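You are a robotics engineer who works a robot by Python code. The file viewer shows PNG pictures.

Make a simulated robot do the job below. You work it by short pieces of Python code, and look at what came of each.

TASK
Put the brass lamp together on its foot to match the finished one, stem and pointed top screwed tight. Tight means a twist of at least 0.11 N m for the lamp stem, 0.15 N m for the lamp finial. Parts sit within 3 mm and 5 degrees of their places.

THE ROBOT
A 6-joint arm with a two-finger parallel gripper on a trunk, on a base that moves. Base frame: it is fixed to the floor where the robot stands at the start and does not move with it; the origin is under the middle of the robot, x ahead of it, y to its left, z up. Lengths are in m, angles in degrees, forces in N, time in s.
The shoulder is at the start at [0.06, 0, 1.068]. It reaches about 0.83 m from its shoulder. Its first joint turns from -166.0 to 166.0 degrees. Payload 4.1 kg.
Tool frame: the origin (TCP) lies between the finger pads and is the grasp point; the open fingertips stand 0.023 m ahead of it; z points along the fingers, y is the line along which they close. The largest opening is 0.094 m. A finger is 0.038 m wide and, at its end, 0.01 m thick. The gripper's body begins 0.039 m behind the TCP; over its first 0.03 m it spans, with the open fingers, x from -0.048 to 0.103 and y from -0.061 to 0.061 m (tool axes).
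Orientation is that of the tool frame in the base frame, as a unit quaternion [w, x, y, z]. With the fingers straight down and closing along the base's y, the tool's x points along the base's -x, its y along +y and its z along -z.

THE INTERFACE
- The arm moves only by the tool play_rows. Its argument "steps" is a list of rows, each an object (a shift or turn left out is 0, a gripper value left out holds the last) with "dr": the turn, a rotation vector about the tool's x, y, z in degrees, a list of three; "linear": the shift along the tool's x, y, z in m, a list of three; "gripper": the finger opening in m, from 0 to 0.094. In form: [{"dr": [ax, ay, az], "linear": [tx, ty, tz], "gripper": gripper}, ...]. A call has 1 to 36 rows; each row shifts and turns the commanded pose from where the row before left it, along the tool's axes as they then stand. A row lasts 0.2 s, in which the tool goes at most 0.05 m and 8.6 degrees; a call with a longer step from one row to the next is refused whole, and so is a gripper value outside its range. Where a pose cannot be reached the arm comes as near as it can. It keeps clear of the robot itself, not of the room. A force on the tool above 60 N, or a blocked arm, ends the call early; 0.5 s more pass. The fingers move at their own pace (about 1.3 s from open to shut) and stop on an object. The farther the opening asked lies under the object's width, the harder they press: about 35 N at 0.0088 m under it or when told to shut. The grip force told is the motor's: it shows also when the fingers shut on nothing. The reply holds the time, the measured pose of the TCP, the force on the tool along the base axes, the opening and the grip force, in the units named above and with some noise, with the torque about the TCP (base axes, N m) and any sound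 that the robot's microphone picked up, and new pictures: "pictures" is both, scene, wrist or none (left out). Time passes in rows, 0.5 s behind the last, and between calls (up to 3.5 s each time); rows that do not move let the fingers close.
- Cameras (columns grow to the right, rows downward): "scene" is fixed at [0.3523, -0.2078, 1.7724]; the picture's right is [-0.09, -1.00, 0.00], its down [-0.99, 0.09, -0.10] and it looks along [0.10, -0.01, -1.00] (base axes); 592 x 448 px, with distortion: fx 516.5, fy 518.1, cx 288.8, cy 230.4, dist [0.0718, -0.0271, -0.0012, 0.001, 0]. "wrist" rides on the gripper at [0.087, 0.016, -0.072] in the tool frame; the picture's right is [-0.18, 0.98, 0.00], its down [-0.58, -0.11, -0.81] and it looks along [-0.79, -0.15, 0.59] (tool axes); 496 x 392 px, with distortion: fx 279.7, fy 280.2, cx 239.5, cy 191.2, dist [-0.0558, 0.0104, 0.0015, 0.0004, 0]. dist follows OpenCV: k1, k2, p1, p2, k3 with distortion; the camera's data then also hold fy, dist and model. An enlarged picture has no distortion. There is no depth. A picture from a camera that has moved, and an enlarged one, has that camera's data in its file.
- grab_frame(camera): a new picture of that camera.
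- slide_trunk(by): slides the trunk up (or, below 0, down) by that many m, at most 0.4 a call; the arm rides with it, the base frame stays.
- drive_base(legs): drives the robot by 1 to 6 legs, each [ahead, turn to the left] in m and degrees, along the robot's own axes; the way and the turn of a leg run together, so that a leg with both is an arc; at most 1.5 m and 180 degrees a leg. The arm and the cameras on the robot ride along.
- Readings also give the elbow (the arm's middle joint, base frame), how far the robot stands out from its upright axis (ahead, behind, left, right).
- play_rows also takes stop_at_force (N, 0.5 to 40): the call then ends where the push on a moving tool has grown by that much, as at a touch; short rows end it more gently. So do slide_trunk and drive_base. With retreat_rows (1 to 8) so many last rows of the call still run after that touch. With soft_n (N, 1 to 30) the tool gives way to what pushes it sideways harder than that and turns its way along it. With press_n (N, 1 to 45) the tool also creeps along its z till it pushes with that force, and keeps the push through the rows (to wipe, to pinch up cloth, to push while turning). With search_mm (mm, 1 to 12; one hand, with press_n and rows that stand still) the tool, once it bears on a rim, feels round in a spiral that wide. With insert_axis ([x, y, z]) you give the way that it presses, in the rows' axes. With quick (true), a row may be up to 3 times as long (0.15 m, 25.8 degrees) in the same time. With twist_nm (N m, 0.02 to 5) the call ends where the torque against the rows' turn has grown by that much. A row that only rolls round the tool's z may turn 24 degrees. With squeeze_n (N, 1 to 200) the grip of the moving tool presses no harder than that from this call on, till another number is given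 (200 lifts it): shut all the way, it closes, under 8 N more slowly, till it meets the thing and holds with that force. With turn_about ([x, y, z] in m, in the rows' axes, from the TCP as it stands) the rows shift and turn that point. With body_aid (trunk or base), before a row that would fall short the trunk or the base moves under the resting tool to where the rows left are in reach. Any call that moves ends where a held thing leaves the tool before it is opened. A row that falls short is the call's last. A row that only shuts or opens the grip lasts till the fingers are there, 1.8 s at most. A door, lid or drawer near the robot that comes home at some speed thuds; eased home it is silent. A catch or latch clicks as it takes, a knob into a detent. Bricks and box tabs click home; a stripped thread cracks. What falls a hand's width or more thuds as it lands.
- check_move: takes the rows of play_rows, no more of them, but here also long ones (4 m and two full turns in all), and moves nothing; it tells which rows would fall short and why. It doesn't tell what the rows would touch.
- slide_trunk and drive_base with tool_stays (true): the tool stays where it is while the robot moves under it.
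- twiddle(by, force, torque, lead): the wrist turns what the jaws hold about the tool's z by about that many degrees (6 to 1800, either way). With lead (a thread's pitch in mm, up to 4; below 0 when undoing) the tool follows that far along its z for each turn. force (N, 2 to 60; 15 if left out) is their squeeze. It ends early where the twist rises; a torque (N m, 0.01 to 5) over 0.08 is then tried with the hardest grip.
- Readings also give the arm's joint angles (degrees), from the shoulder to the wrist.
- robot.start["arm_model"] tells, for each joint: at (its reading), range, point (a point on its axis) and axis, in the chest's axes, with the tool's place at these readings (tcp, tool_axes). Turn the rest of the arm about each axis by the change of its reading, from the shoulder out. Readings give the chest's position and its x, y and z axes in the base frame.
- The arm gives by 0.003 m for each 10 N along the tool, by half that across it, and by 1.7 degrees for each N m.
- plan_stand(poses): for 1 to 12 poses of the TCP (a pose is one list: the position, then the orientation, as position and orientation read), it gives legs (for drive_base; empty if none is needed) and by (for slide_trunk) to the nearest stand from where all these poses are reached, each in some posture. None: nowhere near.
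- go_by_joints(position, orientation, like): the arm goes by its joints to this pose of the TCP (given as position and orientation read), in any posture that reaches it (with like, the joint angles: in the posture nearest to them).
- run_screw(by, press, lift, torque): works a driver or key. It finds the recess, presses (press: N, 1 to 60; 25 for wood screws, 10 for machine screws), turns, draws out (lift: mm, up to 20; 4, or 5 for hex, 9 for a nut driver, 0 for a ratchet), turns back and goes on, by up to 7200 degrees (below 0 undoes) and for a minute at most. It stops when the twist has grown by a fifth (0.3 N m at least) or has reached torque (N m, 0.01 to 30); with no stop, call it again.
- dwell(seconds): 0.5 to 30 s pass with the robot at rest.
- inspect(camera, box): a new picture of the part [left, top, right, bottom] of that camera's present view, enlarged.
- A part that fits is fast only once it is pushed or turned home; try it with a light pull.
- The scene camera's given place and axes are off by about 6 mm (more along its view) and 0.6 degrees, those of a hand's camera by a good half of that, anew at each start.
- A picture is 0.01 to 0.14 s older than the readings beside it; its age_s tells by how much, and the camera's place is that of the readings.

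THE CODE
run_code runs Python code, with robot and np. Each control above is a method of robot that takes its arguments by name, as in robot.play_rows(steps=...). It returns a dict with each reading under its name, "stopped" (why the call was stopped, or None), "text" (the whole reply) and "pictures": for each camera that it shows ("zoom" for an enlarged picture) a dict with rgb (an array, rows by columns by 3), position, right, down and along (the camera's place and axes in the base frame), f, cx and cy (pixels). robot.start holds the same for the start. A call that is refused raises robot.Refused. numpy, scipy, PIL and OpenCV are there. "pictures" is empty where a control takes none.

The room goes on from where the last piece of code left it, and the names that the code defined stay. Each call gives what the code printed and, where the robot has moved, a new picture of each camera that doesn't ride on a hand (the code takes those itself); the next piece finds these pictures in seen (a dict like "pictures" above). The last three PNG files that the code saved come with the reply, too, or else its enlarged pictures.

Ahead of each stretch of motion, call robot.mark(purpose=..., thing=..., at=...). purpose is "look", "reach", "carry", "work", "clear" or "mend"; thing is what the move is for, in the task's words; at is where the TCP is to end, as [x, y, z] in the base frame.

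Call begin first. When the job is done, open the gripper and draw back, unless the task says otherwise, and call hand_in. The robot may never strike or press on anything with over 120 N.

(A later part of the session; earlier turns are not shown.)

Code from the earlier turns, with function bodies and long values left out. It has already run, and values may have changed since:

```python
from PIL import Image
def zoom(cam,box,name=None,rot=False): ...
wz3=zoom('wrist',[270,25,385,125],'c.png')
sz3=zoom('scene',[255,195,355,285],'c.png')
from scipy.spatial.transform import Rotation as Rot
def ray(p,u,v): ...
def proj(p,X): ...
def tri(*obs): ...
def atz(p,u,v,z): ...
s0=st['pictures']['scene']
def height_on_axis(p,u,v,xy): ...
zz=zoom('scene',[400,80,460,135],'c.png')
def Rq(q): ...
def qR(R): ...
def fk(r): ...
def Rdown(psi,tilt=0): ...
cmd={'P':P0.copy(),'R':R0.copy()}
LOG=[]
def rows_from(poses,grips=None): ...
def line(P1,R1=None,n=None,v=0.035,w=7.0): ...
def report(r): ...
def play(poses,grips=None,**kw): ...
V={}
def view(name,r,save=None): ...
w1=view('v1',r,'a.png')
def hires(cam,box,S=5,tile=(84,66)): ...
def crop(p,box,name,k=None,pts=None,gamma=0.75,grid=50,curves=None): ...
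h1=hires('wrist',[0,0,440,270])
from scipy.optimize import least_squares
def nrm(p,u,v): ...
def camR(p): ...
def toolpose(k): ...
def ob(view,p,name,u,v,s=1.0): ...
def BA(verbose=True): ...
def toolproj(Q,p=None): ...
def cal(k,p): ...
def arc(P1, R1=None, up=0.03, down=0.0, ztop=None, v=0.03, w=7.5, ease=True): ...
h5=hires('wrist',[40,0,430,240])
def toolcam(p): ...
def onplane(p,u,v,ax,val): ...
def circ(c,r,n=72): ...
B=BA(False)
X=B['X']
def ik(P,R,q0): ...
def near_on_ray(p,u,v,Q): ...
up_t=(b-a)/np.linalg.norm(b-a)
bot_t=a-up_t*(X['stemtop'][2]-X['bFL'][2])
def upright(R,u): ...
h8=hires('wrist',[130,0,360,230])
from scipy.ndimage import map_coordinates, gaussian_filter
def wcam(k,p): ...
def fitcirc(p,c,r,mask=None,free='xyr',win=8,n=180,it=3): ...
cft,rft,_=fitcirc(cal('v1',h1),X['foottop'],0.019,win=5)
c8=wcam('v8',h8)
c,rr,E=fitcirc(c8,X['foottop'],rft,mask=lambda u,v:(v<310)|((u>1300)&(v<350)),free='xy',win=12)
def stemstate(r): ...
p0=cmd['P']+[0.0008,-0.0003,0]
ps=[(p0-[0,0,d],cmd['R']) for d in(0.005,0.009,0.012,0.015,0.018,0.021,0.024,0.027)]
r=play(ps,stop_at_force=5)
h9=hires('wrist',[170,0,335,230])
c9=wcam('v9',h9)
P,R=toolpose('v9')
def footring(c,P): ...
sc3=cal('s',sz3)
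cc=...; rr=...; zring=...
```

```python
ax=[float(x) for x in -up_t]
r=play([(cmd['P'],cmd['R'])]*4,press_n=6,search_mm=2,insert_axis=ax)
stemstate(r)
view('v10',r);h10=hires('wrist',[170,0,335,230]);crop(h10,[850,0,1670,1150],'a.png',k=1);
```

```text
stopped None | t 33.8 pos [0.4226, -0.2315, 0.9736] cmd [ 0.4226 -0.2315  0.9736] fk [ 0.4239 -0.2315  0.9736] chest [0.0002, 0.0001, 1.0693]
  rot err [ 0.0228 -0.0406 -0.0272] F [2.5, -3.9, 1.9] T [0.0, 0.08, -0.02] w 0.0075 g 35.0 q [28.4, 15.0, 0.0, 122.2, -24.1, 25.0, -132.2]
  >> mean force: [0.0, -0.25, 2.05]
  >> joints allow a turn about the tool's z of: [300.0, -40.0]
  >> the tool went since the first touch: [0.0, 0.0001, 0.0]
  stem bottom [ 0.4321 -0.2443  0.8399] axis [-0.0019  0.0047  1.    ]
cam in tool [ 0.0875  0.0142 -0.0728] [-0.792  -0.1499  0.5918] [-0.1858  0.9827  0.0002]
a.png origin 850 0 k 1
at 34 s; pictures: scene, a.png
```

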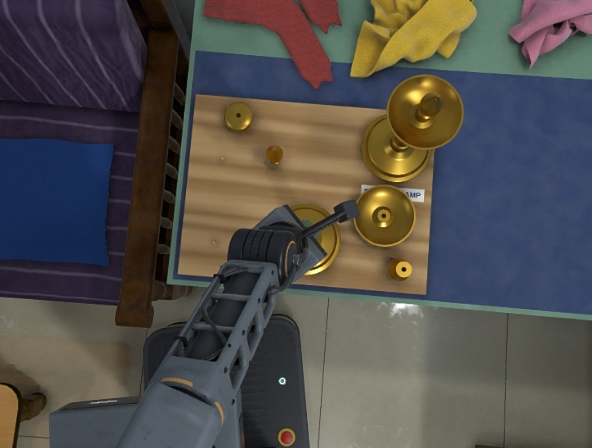

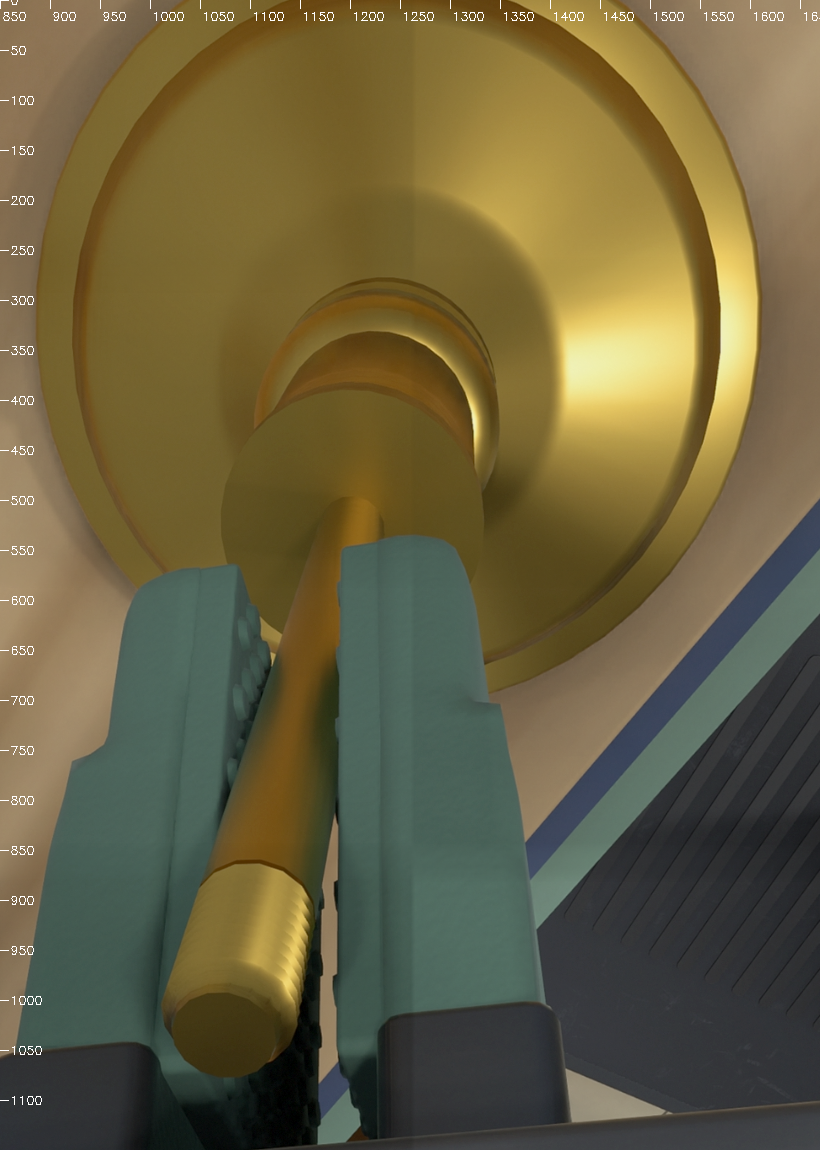

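```python
axp=bot_t-up_t*(bot_t@up_t)
def turn_poses(deg,step=8.58,lead=0.0,shift=(0,0,0),ns=3,a=None,u=None,prof=None):
    a=axp if a is None else a;u=up_t if u is None else u
    P,R=cmd['P'],cmd['R'];n=int(np.ceil(abs(deg)/step));out=[]
    S=np.arange(1,n+1)/n if prof is None else np.cumsum(prof)/np.sum(prof)
    for i,s in enumerate(S):
        Rn_=R@Rot.from_rotvec(-u*np.radians(deg*s)).as_matrix()
        out.append((P+R@a-R@u*lead*deg*s/360-Rn_@a+np.array(shift)*min(1,(i+1)/ns),Rn_))
    return out
ps=turn_poses(308,lead=0.00125,shift=(0.0005,-0.0007,0))
print(robot.check_move(steps=rows_from(ps)))
robot.mark(purpose='work',thing='lamp stem',at=[float(x) for x in ps[-1][0]])
r=play(ps,twist_nm=0.15)
stemstate(r)
view('v11',r);h11=hires('wrist',[170,0,335,230]);crop(h11,[850,0,1670,1150],'a.png',k=1);
```

```text
{'stopped': None, 'text': 'every row is in reach', 'every row is in reach': '', 'pictures': {}}
stopped None | t 41.6 pos [0.418, -0.2431, 0.9726] cmd [ 0.4167 -0.2435  0.9726] fk [ 0.4176 -0.2429  0.9723] chest [0.0001, 0.0006, 1.0693]
  rot err [ 0.1428 -0.2971 -0.2314] F [1.2, 0.0, 3.6] T [-0.05, 0.06, 0.05] w 0.0075 g 34.9 q [39.3, 15.9, 0.0, 121.2, 28.1, 27.4, 121.4]
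  >> joints allow a turn about the tool's z of: [50.0, -290.0]
  stem bottom [ 0.4332 -0.2442  0.8387] axis [-0.0058  0.0022  1.    ]
cam in tool [ 0.0879  0.0154 -0.072 ] [-0.789  -0.1529  0.5952] [-0.1879  0.9822  0.0032]
a.png origin 850 0 k 1
at 42 s; pictures: scene, a.png
```

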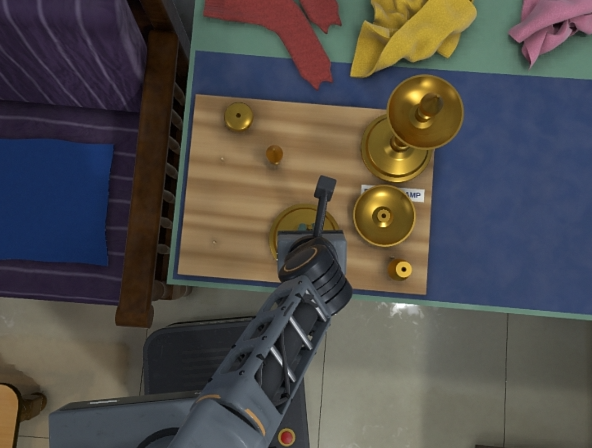

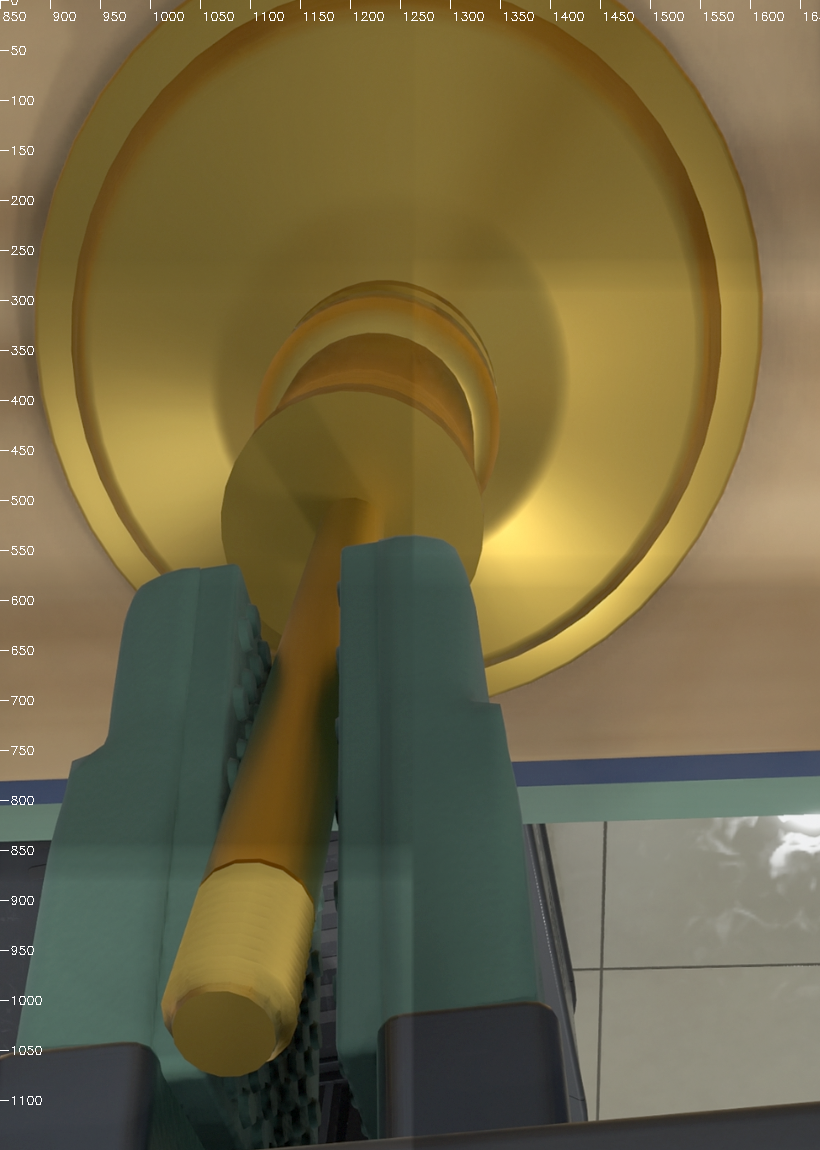

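```python
import io,contextlib
def gap(k,h,rs=0.0155):
    c=wcam(k,h);P,R=toolpose(k)
    with contextlib.redirect_stdout(io.StringIO()):
        s0_=P+R@(bot_t+up_t*0.0682)
        s,_,_=fitcirc(c,s0_,rs,mask=lambda u,v:((u<1090)&(v>470)&(v<555))|((u>1320)&(v>490)&(v<570))|(v<430),free='xy',win=4)
        f,_,_=fitcirc(c,np.r_[(P+R@(bot_t-up_t*0.04))[:2],0.7998],0.06,mask=lambda u,v:((v<540)|(u>1360))&(v>15),win=10,free='xyz')
        P_=R.T@(f-P)
    print('  foot',f,'stem top',s,'ring below held stem bottom (mm)',round((bot_t-P_)@up_t*1e3,2))
    return f,s
gap('v9',h9);gap('v10',h10);gap('v11',h11)
def back(deg=308,shift=(0,0,0)):
    prof=[.35,.7]+[1]*15+[.7,.35]
    ps=[(cmd['P'],cmd['R'])]+turn_poses(-deg,prof=prof,shift=shift);ps+=[ps[-1]]
    g=[0.024]*len(ps);g[-2]=0.016;g[-1]=0.0
    return play(ps,grips=g,quick=True)
r=back(shift=(0,0,0.0008));stemstate(r)
view('v12',r);h12=hires('wrist',[170,0,335,230]);crop(h12,[850,0,1670,1150],'a.png',k=1);gap('v12',h12)
```

```text
foot [ 0.4323 -0.2435  0.8001] stem top [ 0.4333 -0.243   0.9159] ring below held stem bottom (mm) 47.61
  foot [ 0.4325 -0.2432  0.8008] stem top [ 0.4327 -0.2435  0.9083] ring below held stem bottom (mm) 39.28
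  foot [ 0.4326 -0.2434  0.8004] stem top [ 0.433  -0.2432  0.9069] ring below held stem bottom (mm) 38.31
stopped None | t 46.9 pos [0.423, -0.2329, 0.9702] cmd [ 0.4231 -0.2322  0.9733] fk [ 0.4236 -0.2322  0.9704] chest [0.0002, 0.0004, 1.0693]
  rot err [0.2812 0.2537 0.1661] F [0.7, 0.2, 0.2] T [0.0, 0.06, -0.03] w 0.0078 g 35.2 q [28.6, 15.5, 0.0, 122.1, -23.7, 24.8, -132.8]
  >> joints allow a turn about the tool's z of: [300.0, -40.0]
  stem bottom [ 0.4315 -0.2446  0.8365] axis [0.0019 0.     1.    ]
cam in tool [ 0.0866  0.0149 -0.0711] [-0.7965 -0.1458  0.5868] [-0.1803  0.9836 -0.0003]
a.png origin 850 0 k 1
  foot [ 0.4321 -0.2441  0.8007] stem top [ 0.4317 -0.2444  0.9053] ring below held stem bottom (mm) 36.38
at 47 s; pictures: scene, a.png
```

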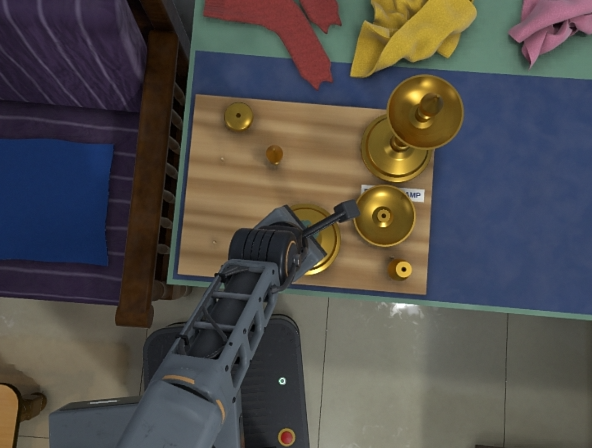

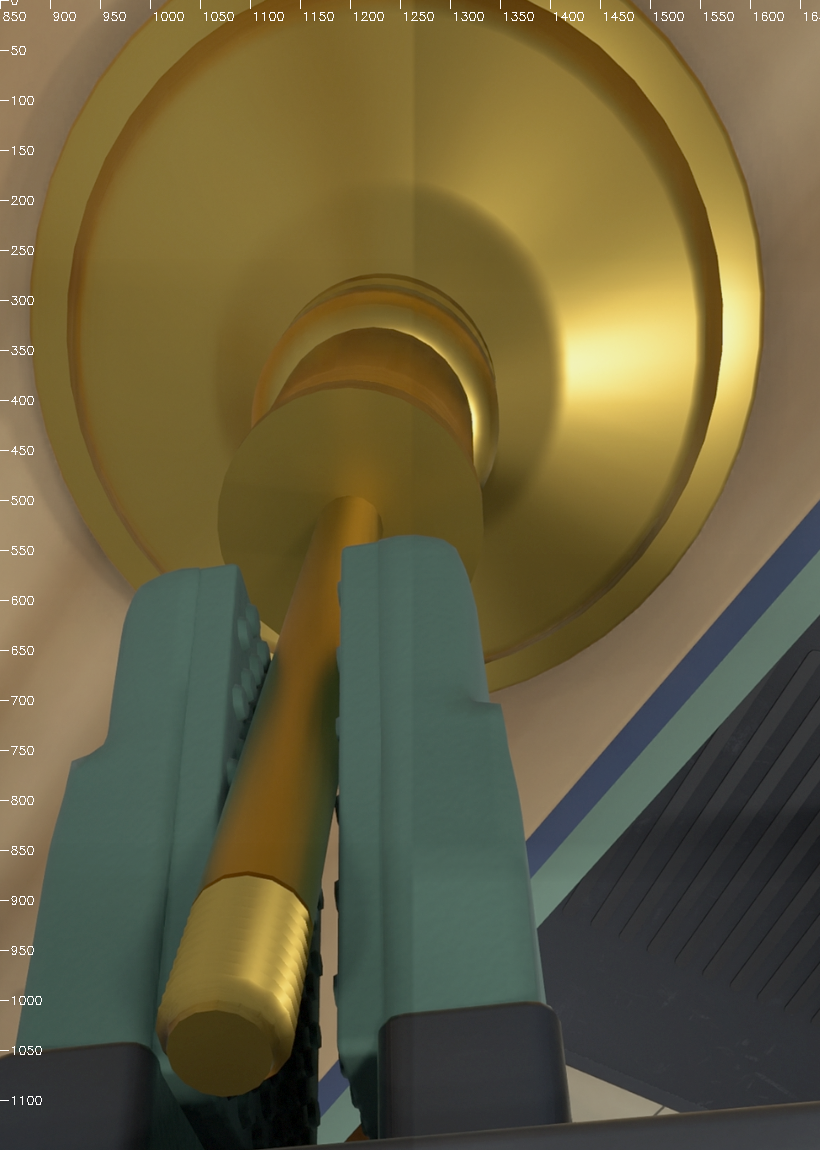

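```python
cmd['P']=cmd['P']+[0,0,-0.0029]
def tz(r):
    p,R=fk(r);F=np.array(r['wrist_force']);T=np.array(r['ft_torque'])
    t=T-np.cross(R@axp,F);print('  twist about rod',round(t[2],3));return t[2]
def tipfit(k,h):
    c=wcam(k,h);P,R=toolpose(k)
    with contextlib.redirect_stdout(io.StringIO()):
        s,_,_=fitcirc(c,P+R@(bot_t+up_t*0.0695),0.0155,mask=lambda u,v:((u<1090)&(v>470)&(v<555))|((u>1320)&(v>490)&(v<570)),free='xyz',win=4,n=360)
    print('  disc',s)
def look(k):
    view(k,LOG[-1]);h=hires('wrist',[170,0,335,230]);V[k]['hi']=h;gap(k,h);return h
r=play(turn_poses(308,lead=0.00125),twist_nm=0.15);stemstate(r);tz(r)
h13=look('v13')
Image.fromarray(np.hstack([crop(g,[980,240,1400,1130],None,k=1) for g in(h10,h12,h13)])).save('a.png')
```

```text
stopped None | t 54.8 pos [0.4181, -0.2427, 0.9693] cmd [ 0.4167 -0.2435  0.9694] fk [ 0.4181 -0.2431  0.9691] chest [-0.0002, 0.0006, 1.0693]
  rot err [ 0.0813 -0.0703 -0.4799] F [-3.8, -0.4, 2.8] T [-0.04, 0.09, 0.02] w 0.0076 g 35.1 q [39.2, 16.4, 0.0, 121.1, 27.9, 27.1, 121.7]
  >> joints allow a turn about the tool's z of: [50.0, -290.0]
  stem bottom [ 0.433  -0.2442  0.8355] axis [-0.0014  0.002   1.    ]
  twist about rod 0.03
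cam in tool [ 0.0875  0.0157 -0.0736] [-0.7921 -0.1535  0.5909] [-0.1905  0.9816 -0.0002]
  foot [ 0.4324 -0.2436  0.8004] stem top [ 0.4327 -0.2433  0.9041] ring below held stem bottom (mm) 35.42
at 55 s; pictures: scene, a.png
```

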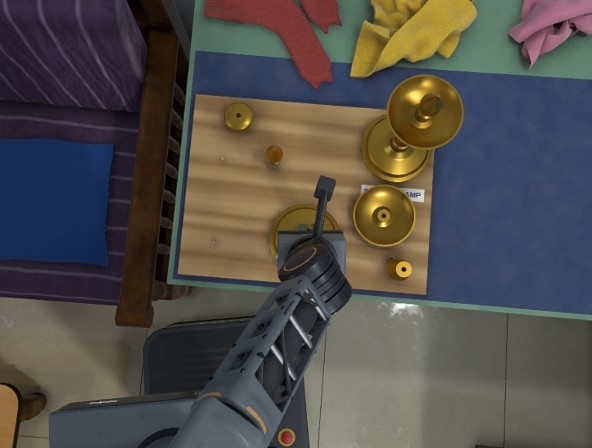

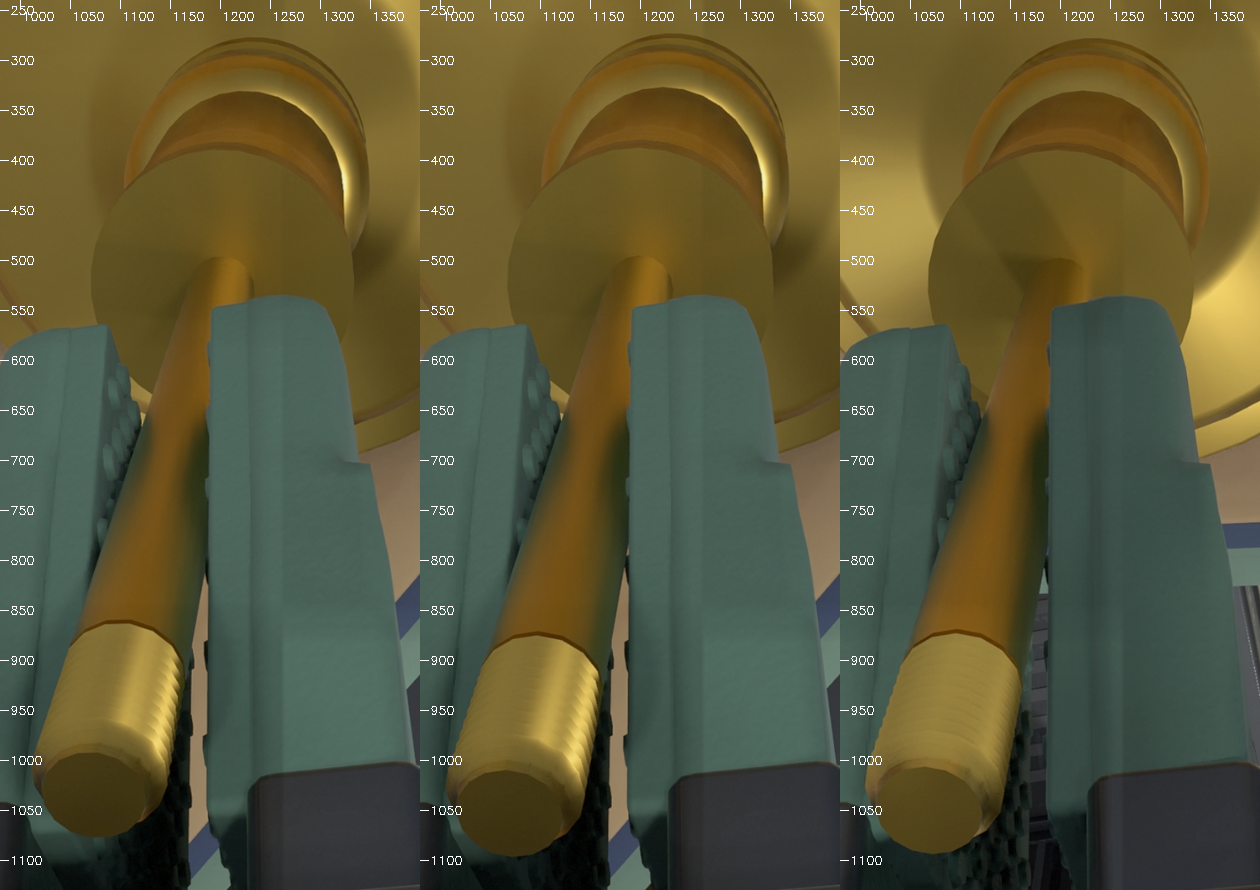

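```python
ims=[]
for i in range(2):
    r=back(shift=(0,0,0.0009));stemstate(r);ha=look(f'b{i}')
    if r['stopped'] or r['width']<0.005: break
    r=play(turn_poses(308,lead=0.00125),twist_nm=0.15);stemstate(r);tz(r);hb=look(f'e{i}')
    ims+=[ha,hb]
    if r['stopped']: break
Image.fromarray(np.hstack([crop(g,[980,240,1400,1130],None,k=1) for g in ims])).save('a.png')
```

```text
stopped None | t 59.7 pos [0.4234, -0.2314, 0.9691] cmd [ 0.4231 -0.2322  0.9703] fk [ 0.4236 -0.2318  0.9687] chest [0.0002, 0.0003, 1.0693]
  rot err [ 0.2277  0.1056 -0.0283] F [-0.1, -1.0, -0.5] T [-0.03, 0.11, 0.04] w 0.0077 g 35.1 q [28.5, 15.7, 0.0, 122.2, -24.2, 24.6, -132.1]
  >> joints allow a turn about the tool's z of: [300.0, -40.0]
  stem bottom [ 0.4316 -0.2439  0.835 ] axis [0.0023 0.0008 1.    ]
cam in tool [ 0.0857  0.0154 -0.072 ] [-0.7962 -0.1481  0.5867] [-0.1836  0.983  -0.0011]
  foot [ 0.4319 -0.2432  0.8006] stem top [ 0.4314 -0.2434  0.9035] ring below held stem bottom (mm) 34.71
stopped None | t 67.3 pos [0.4179, -0.242, 0.9675] cmd [ 0.4168 -0.2435  0.9692] fk [ 0.4184 -0.2429  0.9676] chest [0.0001, 0.0008, 1.0693]
  rot err [ 0.3715 -0.1922 -0.1889] F [-0.2, 2.7, 2.8] T [0.03, 0.03, 0.05] w 0.0074 g 34.9 q [39.2, 16.6, 0.0, 121.2, 28.5, 26.8, 121.0]
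  >> joints allow a turn about the tool's z of: [50.0, -290.0]
  stem bottom [ 0.4334 -0.2438  0.8338] axis [-0.0039  0.0021  1.    ]
  twist about rod 0.01
cam in tool [ 0.087   0.015  -0.0707] [-0.7923 -0.1528  0.5907] [-0.1888  0.982   0.0008]
  foot [ 0.4328 -0.2429  0.8001] stem top [ 0.4329 -0.2426  0.9021] ring below held stem bottom (mm) 33.75
stopped None | t 72.4 pos [0.4228, -0.2304, 0.9679] cmd [ 0.4231 -0.2322  0.9701] fk [ 0.4237 -0.2305  0.9679] chest [0.0001, 0.0004, 1.0693]
  rot err [ 0.1567  0.1184 -0.2992] F [-1.2, -0.2, -0.3] T [-0.03, -0.01, -0.02] w 0.0077 g 34.9 q [28.3, 15.7, 0.0, 122.4, -24.7, 24.4, -131.1]
  >> joints allow a turn about the tool's z of: [300.0, -40.0]
  stem bottom [ 0.4318 -0.2428  0.8342] axis [-0.0005  0.0012  1.    ]
cam in tool [ 0.0859  0.0145 -0.0726] [-0.7941 -0.1527  0.5883] [-0.1904  0.9817 -0.0023]
  foot [ 0.4328 -0.243   0.8006] stem top [ 0.432  -0.2431  0.9029] ring below held stem bottom (mm) 34.09
stopped None | t 80.0 pos [0.4171, -0.243, 0.9674] cmd [ 0.4168 -0.2435  0.9691] fk [ 0.4178 -0.2428  0.9667] chest [-0.0005, 0.0, 1.0691]
  rot err [ 0.2155 -0.075  -0.5707] F [-4.9, 0.8, 6.3] T [-0.09, 0.09, -0.05] w 0.0075 g 35.2 q [39.2, 16.6, 0.0, 121.4, 28.6, 26.5, 121.3]
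  >> joints allow a turn about the tool's z of: [50.0, -290.0]
  stem bottom [ 0.4329 -0.2441  0.8332] axis [-0.0045  0.0014  1.    ]
  twist about rod -0.057
cam in tool [ 0.087   0.0162 -0.0715] [-0.789  -0.1569  0.5939] [-0.1951  0.9808 -0.0002]
  foot [ 0.4331 -0.2435  0.8005] stem top [ 0.4332 -0.244   0.9018] ring below held stem bottom (mm) 33.09
at 80 s; pictures: scene, a.png
```

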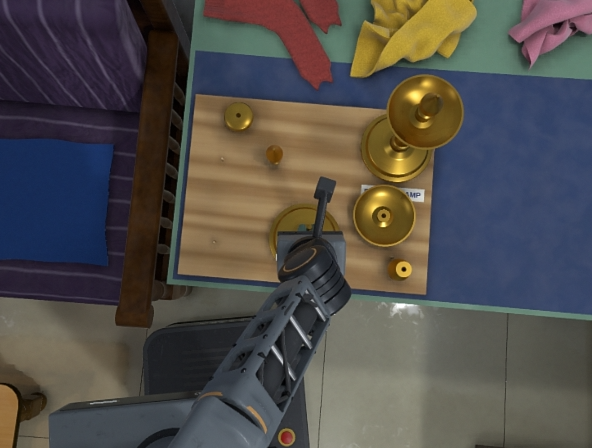

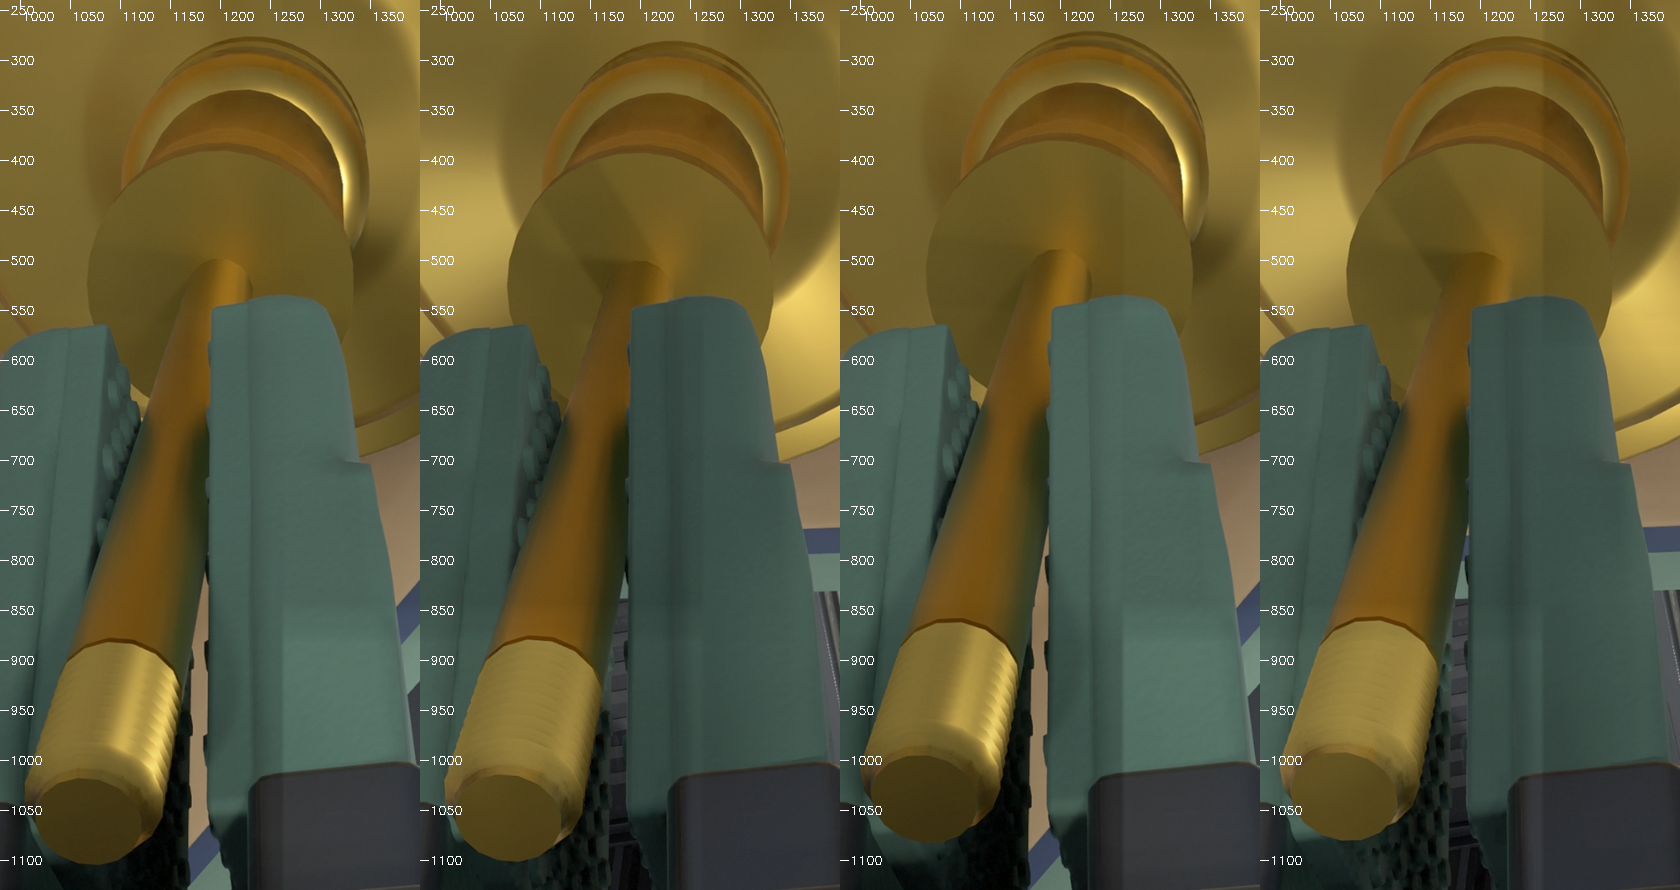

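```python
tc=toolcam(h10)
for nm,(u,v),g in(('h10',(1074,1035),39.28),('h12',(1071,1053),36.38),('h13',(1071.5,1050),35.42),('b0',(1069.5,1061),34.71),('e0',(1069.5,1058.5),33.75),('b1',(1063,1039),34.09),('e1',(1063.5,1037),33.09)):
    Q=onplane(tc,u,v,1,-0.0002);print(nm,Q,'tip above ring',round((Q-bot_t)@up_t*1e3+g,2),'radial',round((Q-bot_t)@[0.929,0,0.370]*1e3,2))
```

```text
h10 [ 0.0287 -0.0002 -0.0323] tip above ring 213.73 radial 0.04
h12 [ 0.0291 -0.0002 -0.0338] tip above ring 212.29 radial -0.16
h13 [ 0.029  -0.0002 -0.0335] tip above ring 211.09 radial -0.13
b0 [ 0.0293 -0.0002 -0.0344] tip above ring 211.29 radial -0.22
e0 [ 0.0293 -0.0002 -0.0343] tip above ring 210.21 radial -0.14
b1 [ 0.0308 -0.0002 -0.0339] tip above ring 210.77 radial 1.37
e1 [ 0.0307 -0.0002 -0.0337] tip above ring 209.58 radial 1.38
at 80 s; pictures: none, as the robot has not moved
```

```python
ims=[]
for i in range(2,4):
    r=back(shift=(0,0,0.0008));stemstate(r);ha=look(f'b{i}')
    if r['stopped'] or r['width']<0.005: break
    r=play(turn_poses(308,lead=0.00115),twist_nm=0.15);stemstate(r);t_=tz(r);hb=look(f'e{i}')
    ims+=[ha,hb]
    if r['stopped'] or t_>0.09: break
Image.fromarray(np.hstack([crop(g,[980,240,1400,1130],None,k=1) for g in ims])).save('a.png')
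```

```text
stopped None | t 86.0 pos [0.4241, -0.2316, 0.9665] cmd [ 0.4231 -0.2322  0.9698] fk [ 0.4239 -0.2316  0.9662] chest [-0.0021, 0.0003, 1.0687]
  rot err [-0.0674 -0.0175 -0.1987] F [-2.3, -0.9, 0.8] T [-0.01, -0.06, -0.01] w 0.0076 g 35.2 q [28.4, 16.0, 0.0, 122.4, -25.2, 24.0, -130.8]
  >> joints allow a turn about the tool's z of: [300.0, -40.0]
  stem bottom [ 0.4325 -0.2443  0.8326] axis [-0.0014  0.0038  1.    ]
cam in tool [ 0.0859  0.0154 -0.0705] [-0.7929 -0.1502  0.5906] [-0.1859  0.9825  0.0004]
  foot [ 0.4326 -0.2437  0.8004] stem top [ 0.4321 -0.244   0.9011] ring below held stem bottom (mm) 32.5
stopped stopped in row 24: the torque grew by the amount asked; the commanded pose is now the measured one | t 91.3 pos [0.4365, -0.2566, 0.9661] cmd [ 0.4365 -0.2566  0.9661] fk [ 0.4375 -0.2576  0.9656] chest [-0.0023, 0.0003, 1.0687]
  rot err [-0.0228  0.032  -0.0777] F [-3.8, 0.4, -0.6] T [-0.03, -0.03, -0.04] w 0.0076 g 34.8 q [38.9, 36.8, 0.0, 88.8, 12.4, 73.4, 27.9]
  >> joints allow a turn about the tool's z of: [140.0, -200.0]
  >> stopped in row 24: the torque grew by the amount asked; the commanded pose is now the measured one
  stem bottom [ 0.4326 -0.2427  0.8321] axis [ 0.0004 -0.0041  1.    ]
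  twist about rod -0.091
cam in tool [ 0.0872  0.0172 -0.0729] [-0.792  -0.1479  0.5922] [-0.1841  0.983  -0.0007]
  foot [ 0.4322 -0.2429  0.8004] stem top [ 0.4328 -0.2427  0.9005] ring below held stem bottom (mm) 31.9
at 91 s; pictures: scene, a.png
```

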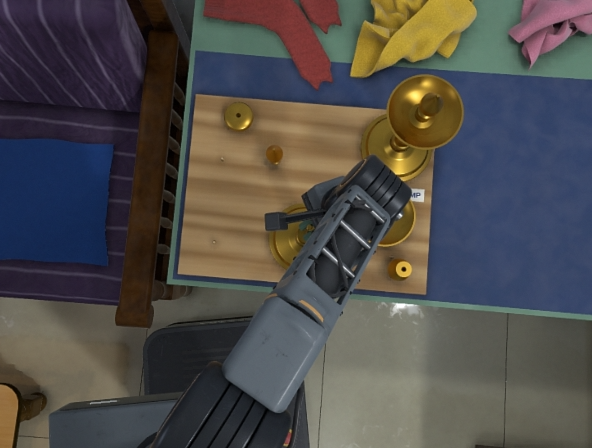

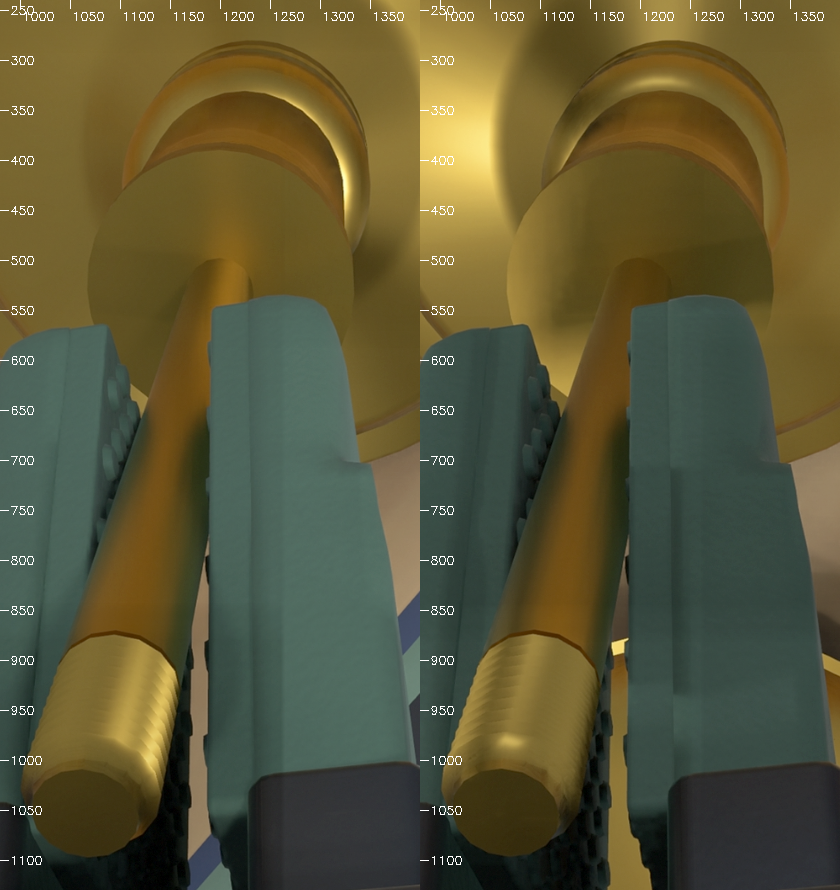

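```python
print(LOG[-1]['text'])
r=play(turn_poses(10,step=2.0),twist_nm=0.32);stemstate(r);tz(r)
hc=look('t1')
Image.fromarray(np.hstack([crop(g,[980,840,1200,1130],None,k=3) for g in (hb,hc)])).save('a.png')
```

```text
clock: 91.3
position: [0.4365, -0.2566, 0.9661]
orientation: [-0.154, 0.58, 0.792, 0.112]
wrist_force: [-3.8, 0.4, -0.6]
ft_torque: [-0.03, -0.03, -0.04]
width: 0.0076
grasp_force: 34.8
joint angles: [38.9, 36.8, 0.0, 88.8, 12.4, 73.4, 27.9]
elbow: [0.2282, -0.1371, 1.2966]
joints allow a turn about the tool's z of: [140.0, -200.0]
trunk travel left (down, up): [-0.498, 0.092]
robot x, y, heading: [0.0, 0.0012, 0.2]
stands out: [0.514, 0.255, 0.268, 0.383]
chest position: [-0.0023, 0.0003, 1.0687]
chest axes: [[1.0, 0.0001, 0.0004], [-0.0001, 1.0, 0.0], [-0.0004, 0.0, 1.0]]
stopped in row 24: the torque grew by the amount asked; the commanded pose is now the measured one
stopped None | t 93.2 pos [0.4351, -0.2586, 0.9646] cmd [ 0.434  -0.2572  0.9661] fk [ 0.4351 -0.2583  0.9659] chest [-0.0023, 0.0003, 1.0687]
  rot err [-0.0632 -0.016   0.531 ] F [-4.3, -0.3, 0.3] T [-0.01, -0.06, 0.16] w 0.0076 g 34.9 q [40.1, 35.5, 0.0, 91.0, 15.2, 71.0, 34.5]
  >> joints allow a turn about the tool's z of: [130.0, -200.0]
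  stem bottom [ 0.4328 -0.2432  0.8317] axis [ 0.001  -0.0045  1.    ]
  twist about rod 0.097
cam in tool [ 0.0868  0.0154 -0.0736] [-0.7927 -0.1437  0.5925] [-0.175   0.9846  0.0047]
  foot [ 0.4321 -0.2437  0.8003] stem top [ 0.432  -0.2434  0.9004] ring below held stem bottom (mm) 31.88
at 93 s; pictures: scene, a.png
```

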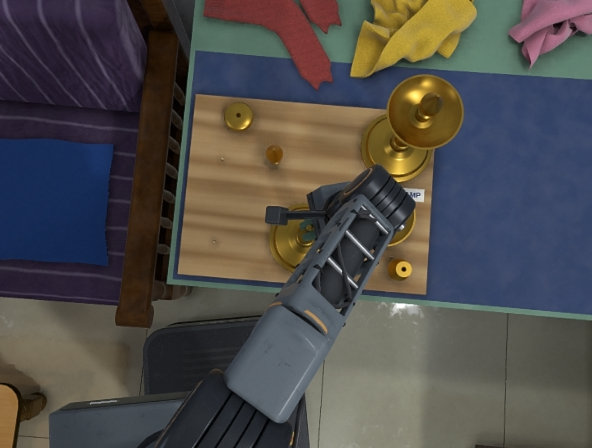

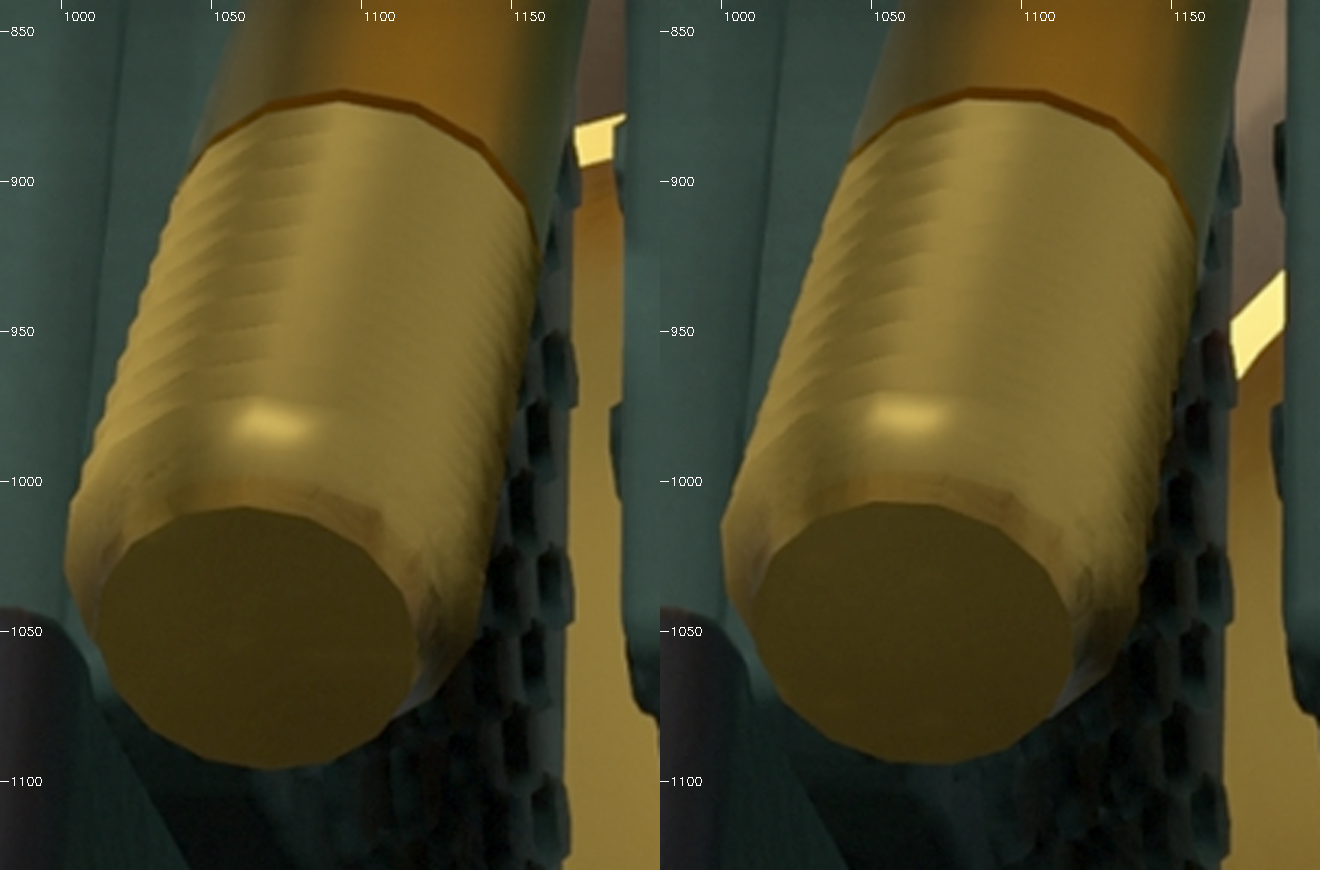

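```python
S=cal('s',s0)
print('headboard corner',tri((S,116,324),(cal('v5',h5),1945,490)))
mt=tri((cal('s',zz),362,130),(cal('v1',w1),4,261));print('model tip',mt)
Rc_=cmd['R'];psi0=np.degrees(np.arctan2(-Rc_[1,0],-Rc_[0,0]));print('psi',psi0)
P,R=toolpose('t1');tip_t=onplane(toolcam(hc),1064.5,1050.5,1,-0.0002);print('tip',tip_t,P+R@tip_t)
AX=np.array([0.4324,-0.2436]);ZT=1.0080
def collar_path(psi1=80,th1=47):
    prof=np.array([.35,.7]+[1]*10+[.7,.35]);Sx=np.cumsum(prof)/prof.sum();out=[]
    tipw=np.r_[AX,ZT];t0=cmd['R'].T@(tipw-cmd['P'])
    u1=np.array([np.sin(np.radians(th1)),0,-np.cos(np.radians(th1))]);t1=np.array([-0.005,0,0.011])+u1*0.1083
    for s in Sx:
        Rr=Rdown(psi0+(psi1-psi0)*s,21.8+(th1-21.8)*s**1.5)
        t=(1-s)**2*t0+2*s*(1-s)*np.array([0.052,0,-0.022])+s*s*t1
        out.append((tipw-Rr@t,Rr))
    return out,u1,t1
ps,u47,t47=collar_path();q=LOG[-1]['joint angles']
for p,Rr in ps:
    q,c=ik(p,Rr,q);wc=p-Rr[:,2]*0.177;print(p,q.round(0),round(c,6),'wrist',wc,np.linalg.norm((wc-mt[0])[:2]).round(3))
for psi in(60,90,120,150):
    Rr=Rdown(psi,47);print('knop',psi,ik(np.array([.6758,-.1371,.799])-Rr@[-.013,0,.0165],Rr,q))
```

```text
headboard corner (array([0.2963, 0.194 , 0.5715]), array([0.0038, 0.0038]))
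model tip (array([ 0.593 , -0.4328,  1.0689]), array([0.0005, 0.0005]))
psi -82.37072710921582
tip [ 0.0304 -0.0002 -0.0344] [ 0.4324 -0.2432  1.0091]
[ 0.4355 -0.2585  0.9662] [40. 36.  0. 90. 14. 72. 32.] 0.0 wrist [ 0.4496 -0.3231  1.1304] 0.181
[ 0.4388 -0.2601  0.9659] [39. 38.  0. 87. 11. 75. 25.] 0.0 wrist [ 0.4638 -0.3229  1.1295] 0.17
[ 0.4443 -0.2607  0.9648] [37. 40.  0. 83.  7. 79. 15.] 0.0 wrist [ 0.485  -0.3185  1.1271] 0.157
[ 0.4498 -0.2591  0.9628] [35. 43.  0. 80.  3. 82.  6.] 0.0 wrist [ 0.5058 -0.3086  1.1232] 0.152
[ 0.4545 -0.2554  0.9598] [32. 44.  0. 78. -2. 85. -4.] 0.0 wrist [ 0.5246 -0.2928  1.118 ] 0.156
[ 0.4577 -0.2503  0.956 ] [ 30.  45.   0.  77.  -7.  85. -13.] 0.0 wrist [ 0.5397 -0.2716  1.1114] 0.17
[ 0.4588 -0.2442  0.9514] [ 27.  45.   0.  78. -13.  84. -21.] 0.0 wrist [ 0.5492 -0.2461  1.1036] 0.192
[ 0.4576 -0.2382  0.946 ] [ 24.  45.   0.  82. -19.  82. -29.] 0.0 wrist [ 0.5519 -0.2177  1.0944] 0.219
[ 0.4542 -0.2332  0.9399] [ 21.  43.   0.  87. -26.  78. -35.] 0.0 wrist [ 0.5468 -0.1887  1.0841] 0.248
[ 0.449  -0.2301  0.9333] [ 19.  41.   0.  93. -33.  72. -40.] 0.0 wrist [ 0.5338 -0.1613  1.0726] 0.278
[ 0.443  -0.2299  0.9262] [ 17.  39.   0. 100. -42.  66. -43.] 0.0 wrist [ 0.5135 -0.138   1.06  ] 0.305
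[ 0.4373 -0.2327  0.9188] [ 16.  37.   0. 107. -53.  58. -43.] 0.0 wrist [ 0.4873 -0.1209  1.0465] 0.329
[ 0.4342 -0.2366  0.9135] [ 16.  35.   0. 112. -63.  54. -42.] 0.0 wrist [ 0.4665 -0.1136  1.0366] 0.343
[ 0.4332 -0.239   0.9109] [ 16.  35.   0. 114. -69.  51. -40.] 0.0 wrist [ 0.4557 -0.1116  1.0316] 0.349
knop 60 (array([  1.6946,  93.7999,   0.    ,  12.7396, -40.9669,  92.0913,
       -58.4952]), np.float64(0.012077094134126033))
knop 90 (array([  0.4089,  78.8453,   0.    ,  44.0527, -52.0701,  67.9934,
       -64.915 ]), np.float64(2.713054473665555e-16))
knop 120 (array([  2.3079,  64.9932,   0.    ,  73.1738, -75.1612,  39.7525,
       -61.8448]), np.float64(8.589235695155108e-25))
knop 150 (array([   8.034 ,   58.9154,    0.    ,   86.7893, -122.7426,   18.9854,
        -40.3981]), np.float64(1.518091315417772e-21))
at 93 s; pictures: none, as the robot has not moved
```

```python
ZT=1.0087
cmd['P']=toolpose('t1')[0]+[0.0005,0,0]
ps,u47,t47=collar_path(psi1=100)
robot.mark(purpose='work',thing='lamp stem',at=[float(x) for x in ps[-1][0]])
r=play([(cmd['P'],cmd['R'])]+ps,grips=[0.026]+[0.052]*len(ps),quick=True)
view('c0',r,'a.png')
```

```text
stopped None | t 97.3 pos [0.4315, -0.24, 0.9109] cmd [ 0.4316 -0.239   0.9116] fk [ 0.4321 -0.2401  0.9115] chest [-0.0018, 0.0003, 1.0687]
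  rot err [-0.0729  0.2729  0.4105] F [0.2, 0.0, 0.1] T [0.02, 0.01, 0.01] w 0.0518 g 0.0 q [17.9, 30.1, 0.0, 124.1, -91.0, 40.1, -36.9]
  >> joints allow a turn about the tool's z of: [210.0, -130.0]
cam in tool [ 0.0873  0.0163 -0.0734] [-0.7952 -0.1437  0.589 ] [-0.1771  0.9842  0.001 ]
at 97 s; pictures: scene, a.png
```

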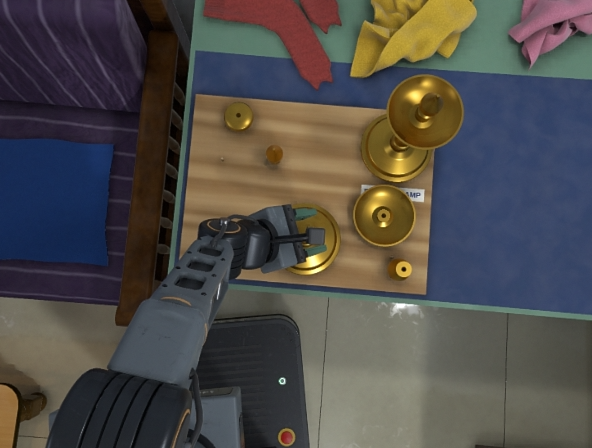

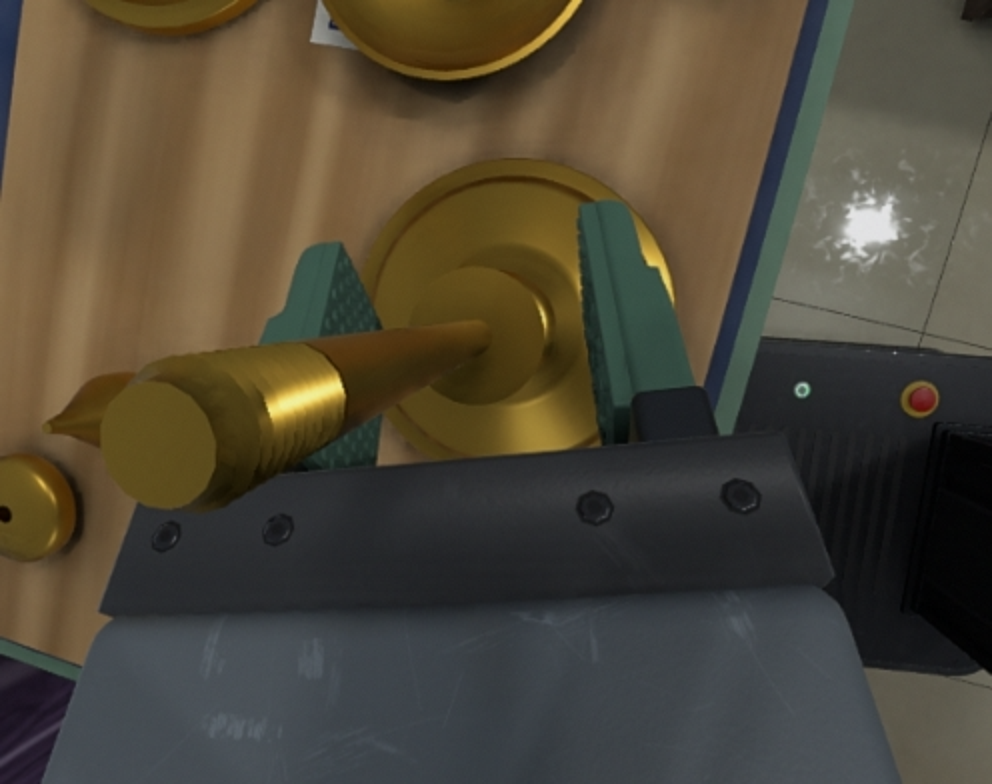

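```python
hc0=hires('wrist',[40,70,345,260]);V['c0']['hi']=hc0
c=wcam('c0',hc0);P,R=toolpose('c0')
d0=atz(c,1193,837,0.9016)
d,rd,_=fitcirc(c,d0,0.0155,mask=lambda u,v:(u>1080),win=8)
a_t=R.T@(d-P);print('disc in tool',a_t)
u_t=R.T@np.array([0,0,1.])
axp=a_t-u_t*(a_t@u_t)
assert abs(a_t[1])<0.003
p1=cmd['P']+cmd['R'][:,1]*a_t[1]
r=play([(p1,cmd['R']),(p1,cmd['R'])],grips=[0.038,0.0],squeeze_n=20);tz(r)
k0=hires('wrist',[40,150,140,260])
r=play(turn_poses(24,step=1.5,a=axp,u=u_t),twist_nm=0.17);tz(r)
k1=hires('wrist',[40,150,140,260])
Image.fromarray(np.hstack([crop(g,[210,850,700,1310],None,k=1) for g in (k0,k1)])).save('a.png')
def yaw(r):
    R=fk(r)[1];return np.degrees(np.arctan2(-R[0,1],R[1,1]))
print(yaw(LOG[-2]),yaw(LOG[-1]))
```

```text
circle [ 0.4327 -0.2441  0.9016] 0.01621 med err mm 0.025 129
disc in tool [-0.0041 -0.0002  0.0102]
stopped None | t 99.2 pos [0.4311, -0.2398, 0.9114] cmd [ 0.4318 -0.239   0.9116] fk [ 0.432  -0.2395  0.912 ] chest [-0.0019, 0.0003, 1.0687]
  rot err [0.0297 0.3239 0.3005] F [0.5, 1.2, -0.2] T [0.0, 0.03, 0.01] w 0.0314 g 17.2 q [17.8, 30.0, 0.0, 124.2, -91.0, 40.2, -36.9]
  >> joints allow a turn about the tool's z of: [210.0, -130.0]
  twist about rod 0.007
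stopped stopped in row 7: the torque grew by the amount asked; the commanded pose is now the measured one | t 102.6 pos [0.4317, -0.2395, 0.9114] cmd [ 0.4317 -0.2395  0.9114] fk [ 0.4326 -0.2392  0.9115] chest [-0.0019, 0.0003, 1.0687]
  rot err [-0.0113  0.0107 -0.1427] F [0.1, -0.2, 1.0] T [-0.02, -0.04, -0.14] w 0.0314 g 20.7 q [16.6, 32.0, 0.0, 120.2, -80.3, 44.7, -39.2]
  >> joints allow a turn about the tool's z of: [210.0, -130.0]
  >> stopped in row 7: the torque grew by the amount asked; the commanded pose is now the measured one
  twist about rod -0.14
100.40171426451762 91.60061993979402
at 103 s; pictures: scene, a.png
```

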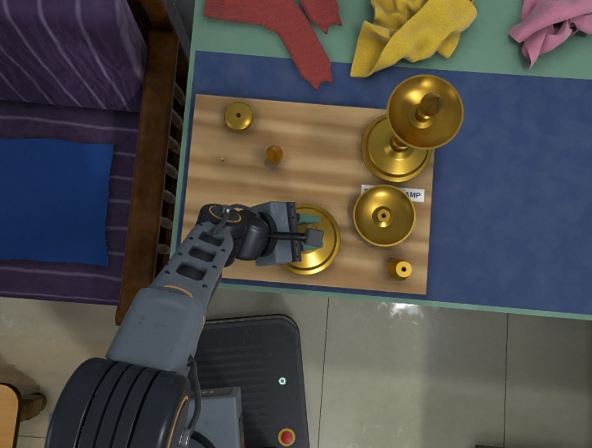

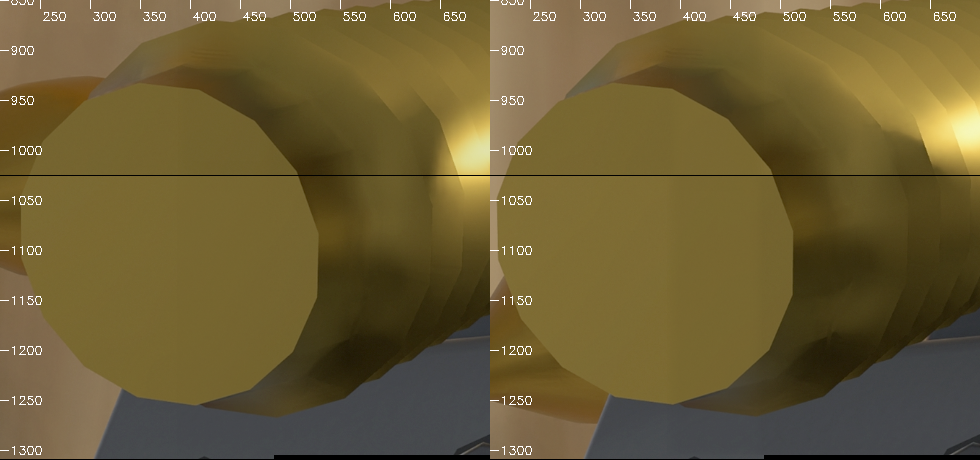

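```python
r=play(turn_poses(3.5,step=1.2,a=axp,u=u_t));tz(r);print(yaw(r))
view('c1',r);hc1=hires('wrist',[0,60,345,290]);V['c1']['hi']=hc1
c=wcam('c1',hc1)
fitcirc(c,[0.4324,-0.2436,0.8],0.06,mask=lambda u,v:(v<700)&(u<1430)&(u>930),free='xy',win=10)
crop(hc1,[0,300,1720,1450],'a.png',k=0.7,grid=100);
```

```text
stopped None | t 103.4 pos [0.432, -0.2398, 0.9113] cmd [ 0.432  -0.2395  0.9114] fk [ 0.4324 -0.2397  0.9114] chest [-0.002, 0.0003, 1.0687]
  rot err [0.0109 0.0501 0.601 ] F [-2.3, -1.1, 0.7] T [-0.06, -0.02, 0.17] w 0.0314 g 20.2 q [16.4, 32.7, 0.0, 118.8, -77.1, 46.3, -40.0]
  >> joints allow a turn about the tool's z of: [210.0, -130.0]
  twist about rod 0.181
88.78622700727577
cam in tool [ 0.0876  0.0155 -0.0739] [-0.7937 -0.1455  0.5907] [-0.1746  0.9846  0.0078]
circle [ 0.4326 -0.2444  0.8   ] 0.06 med err mm 0.037 47
a.png origin 0 300 k 0.7
at 103 s; pictures: scene, a.png
```

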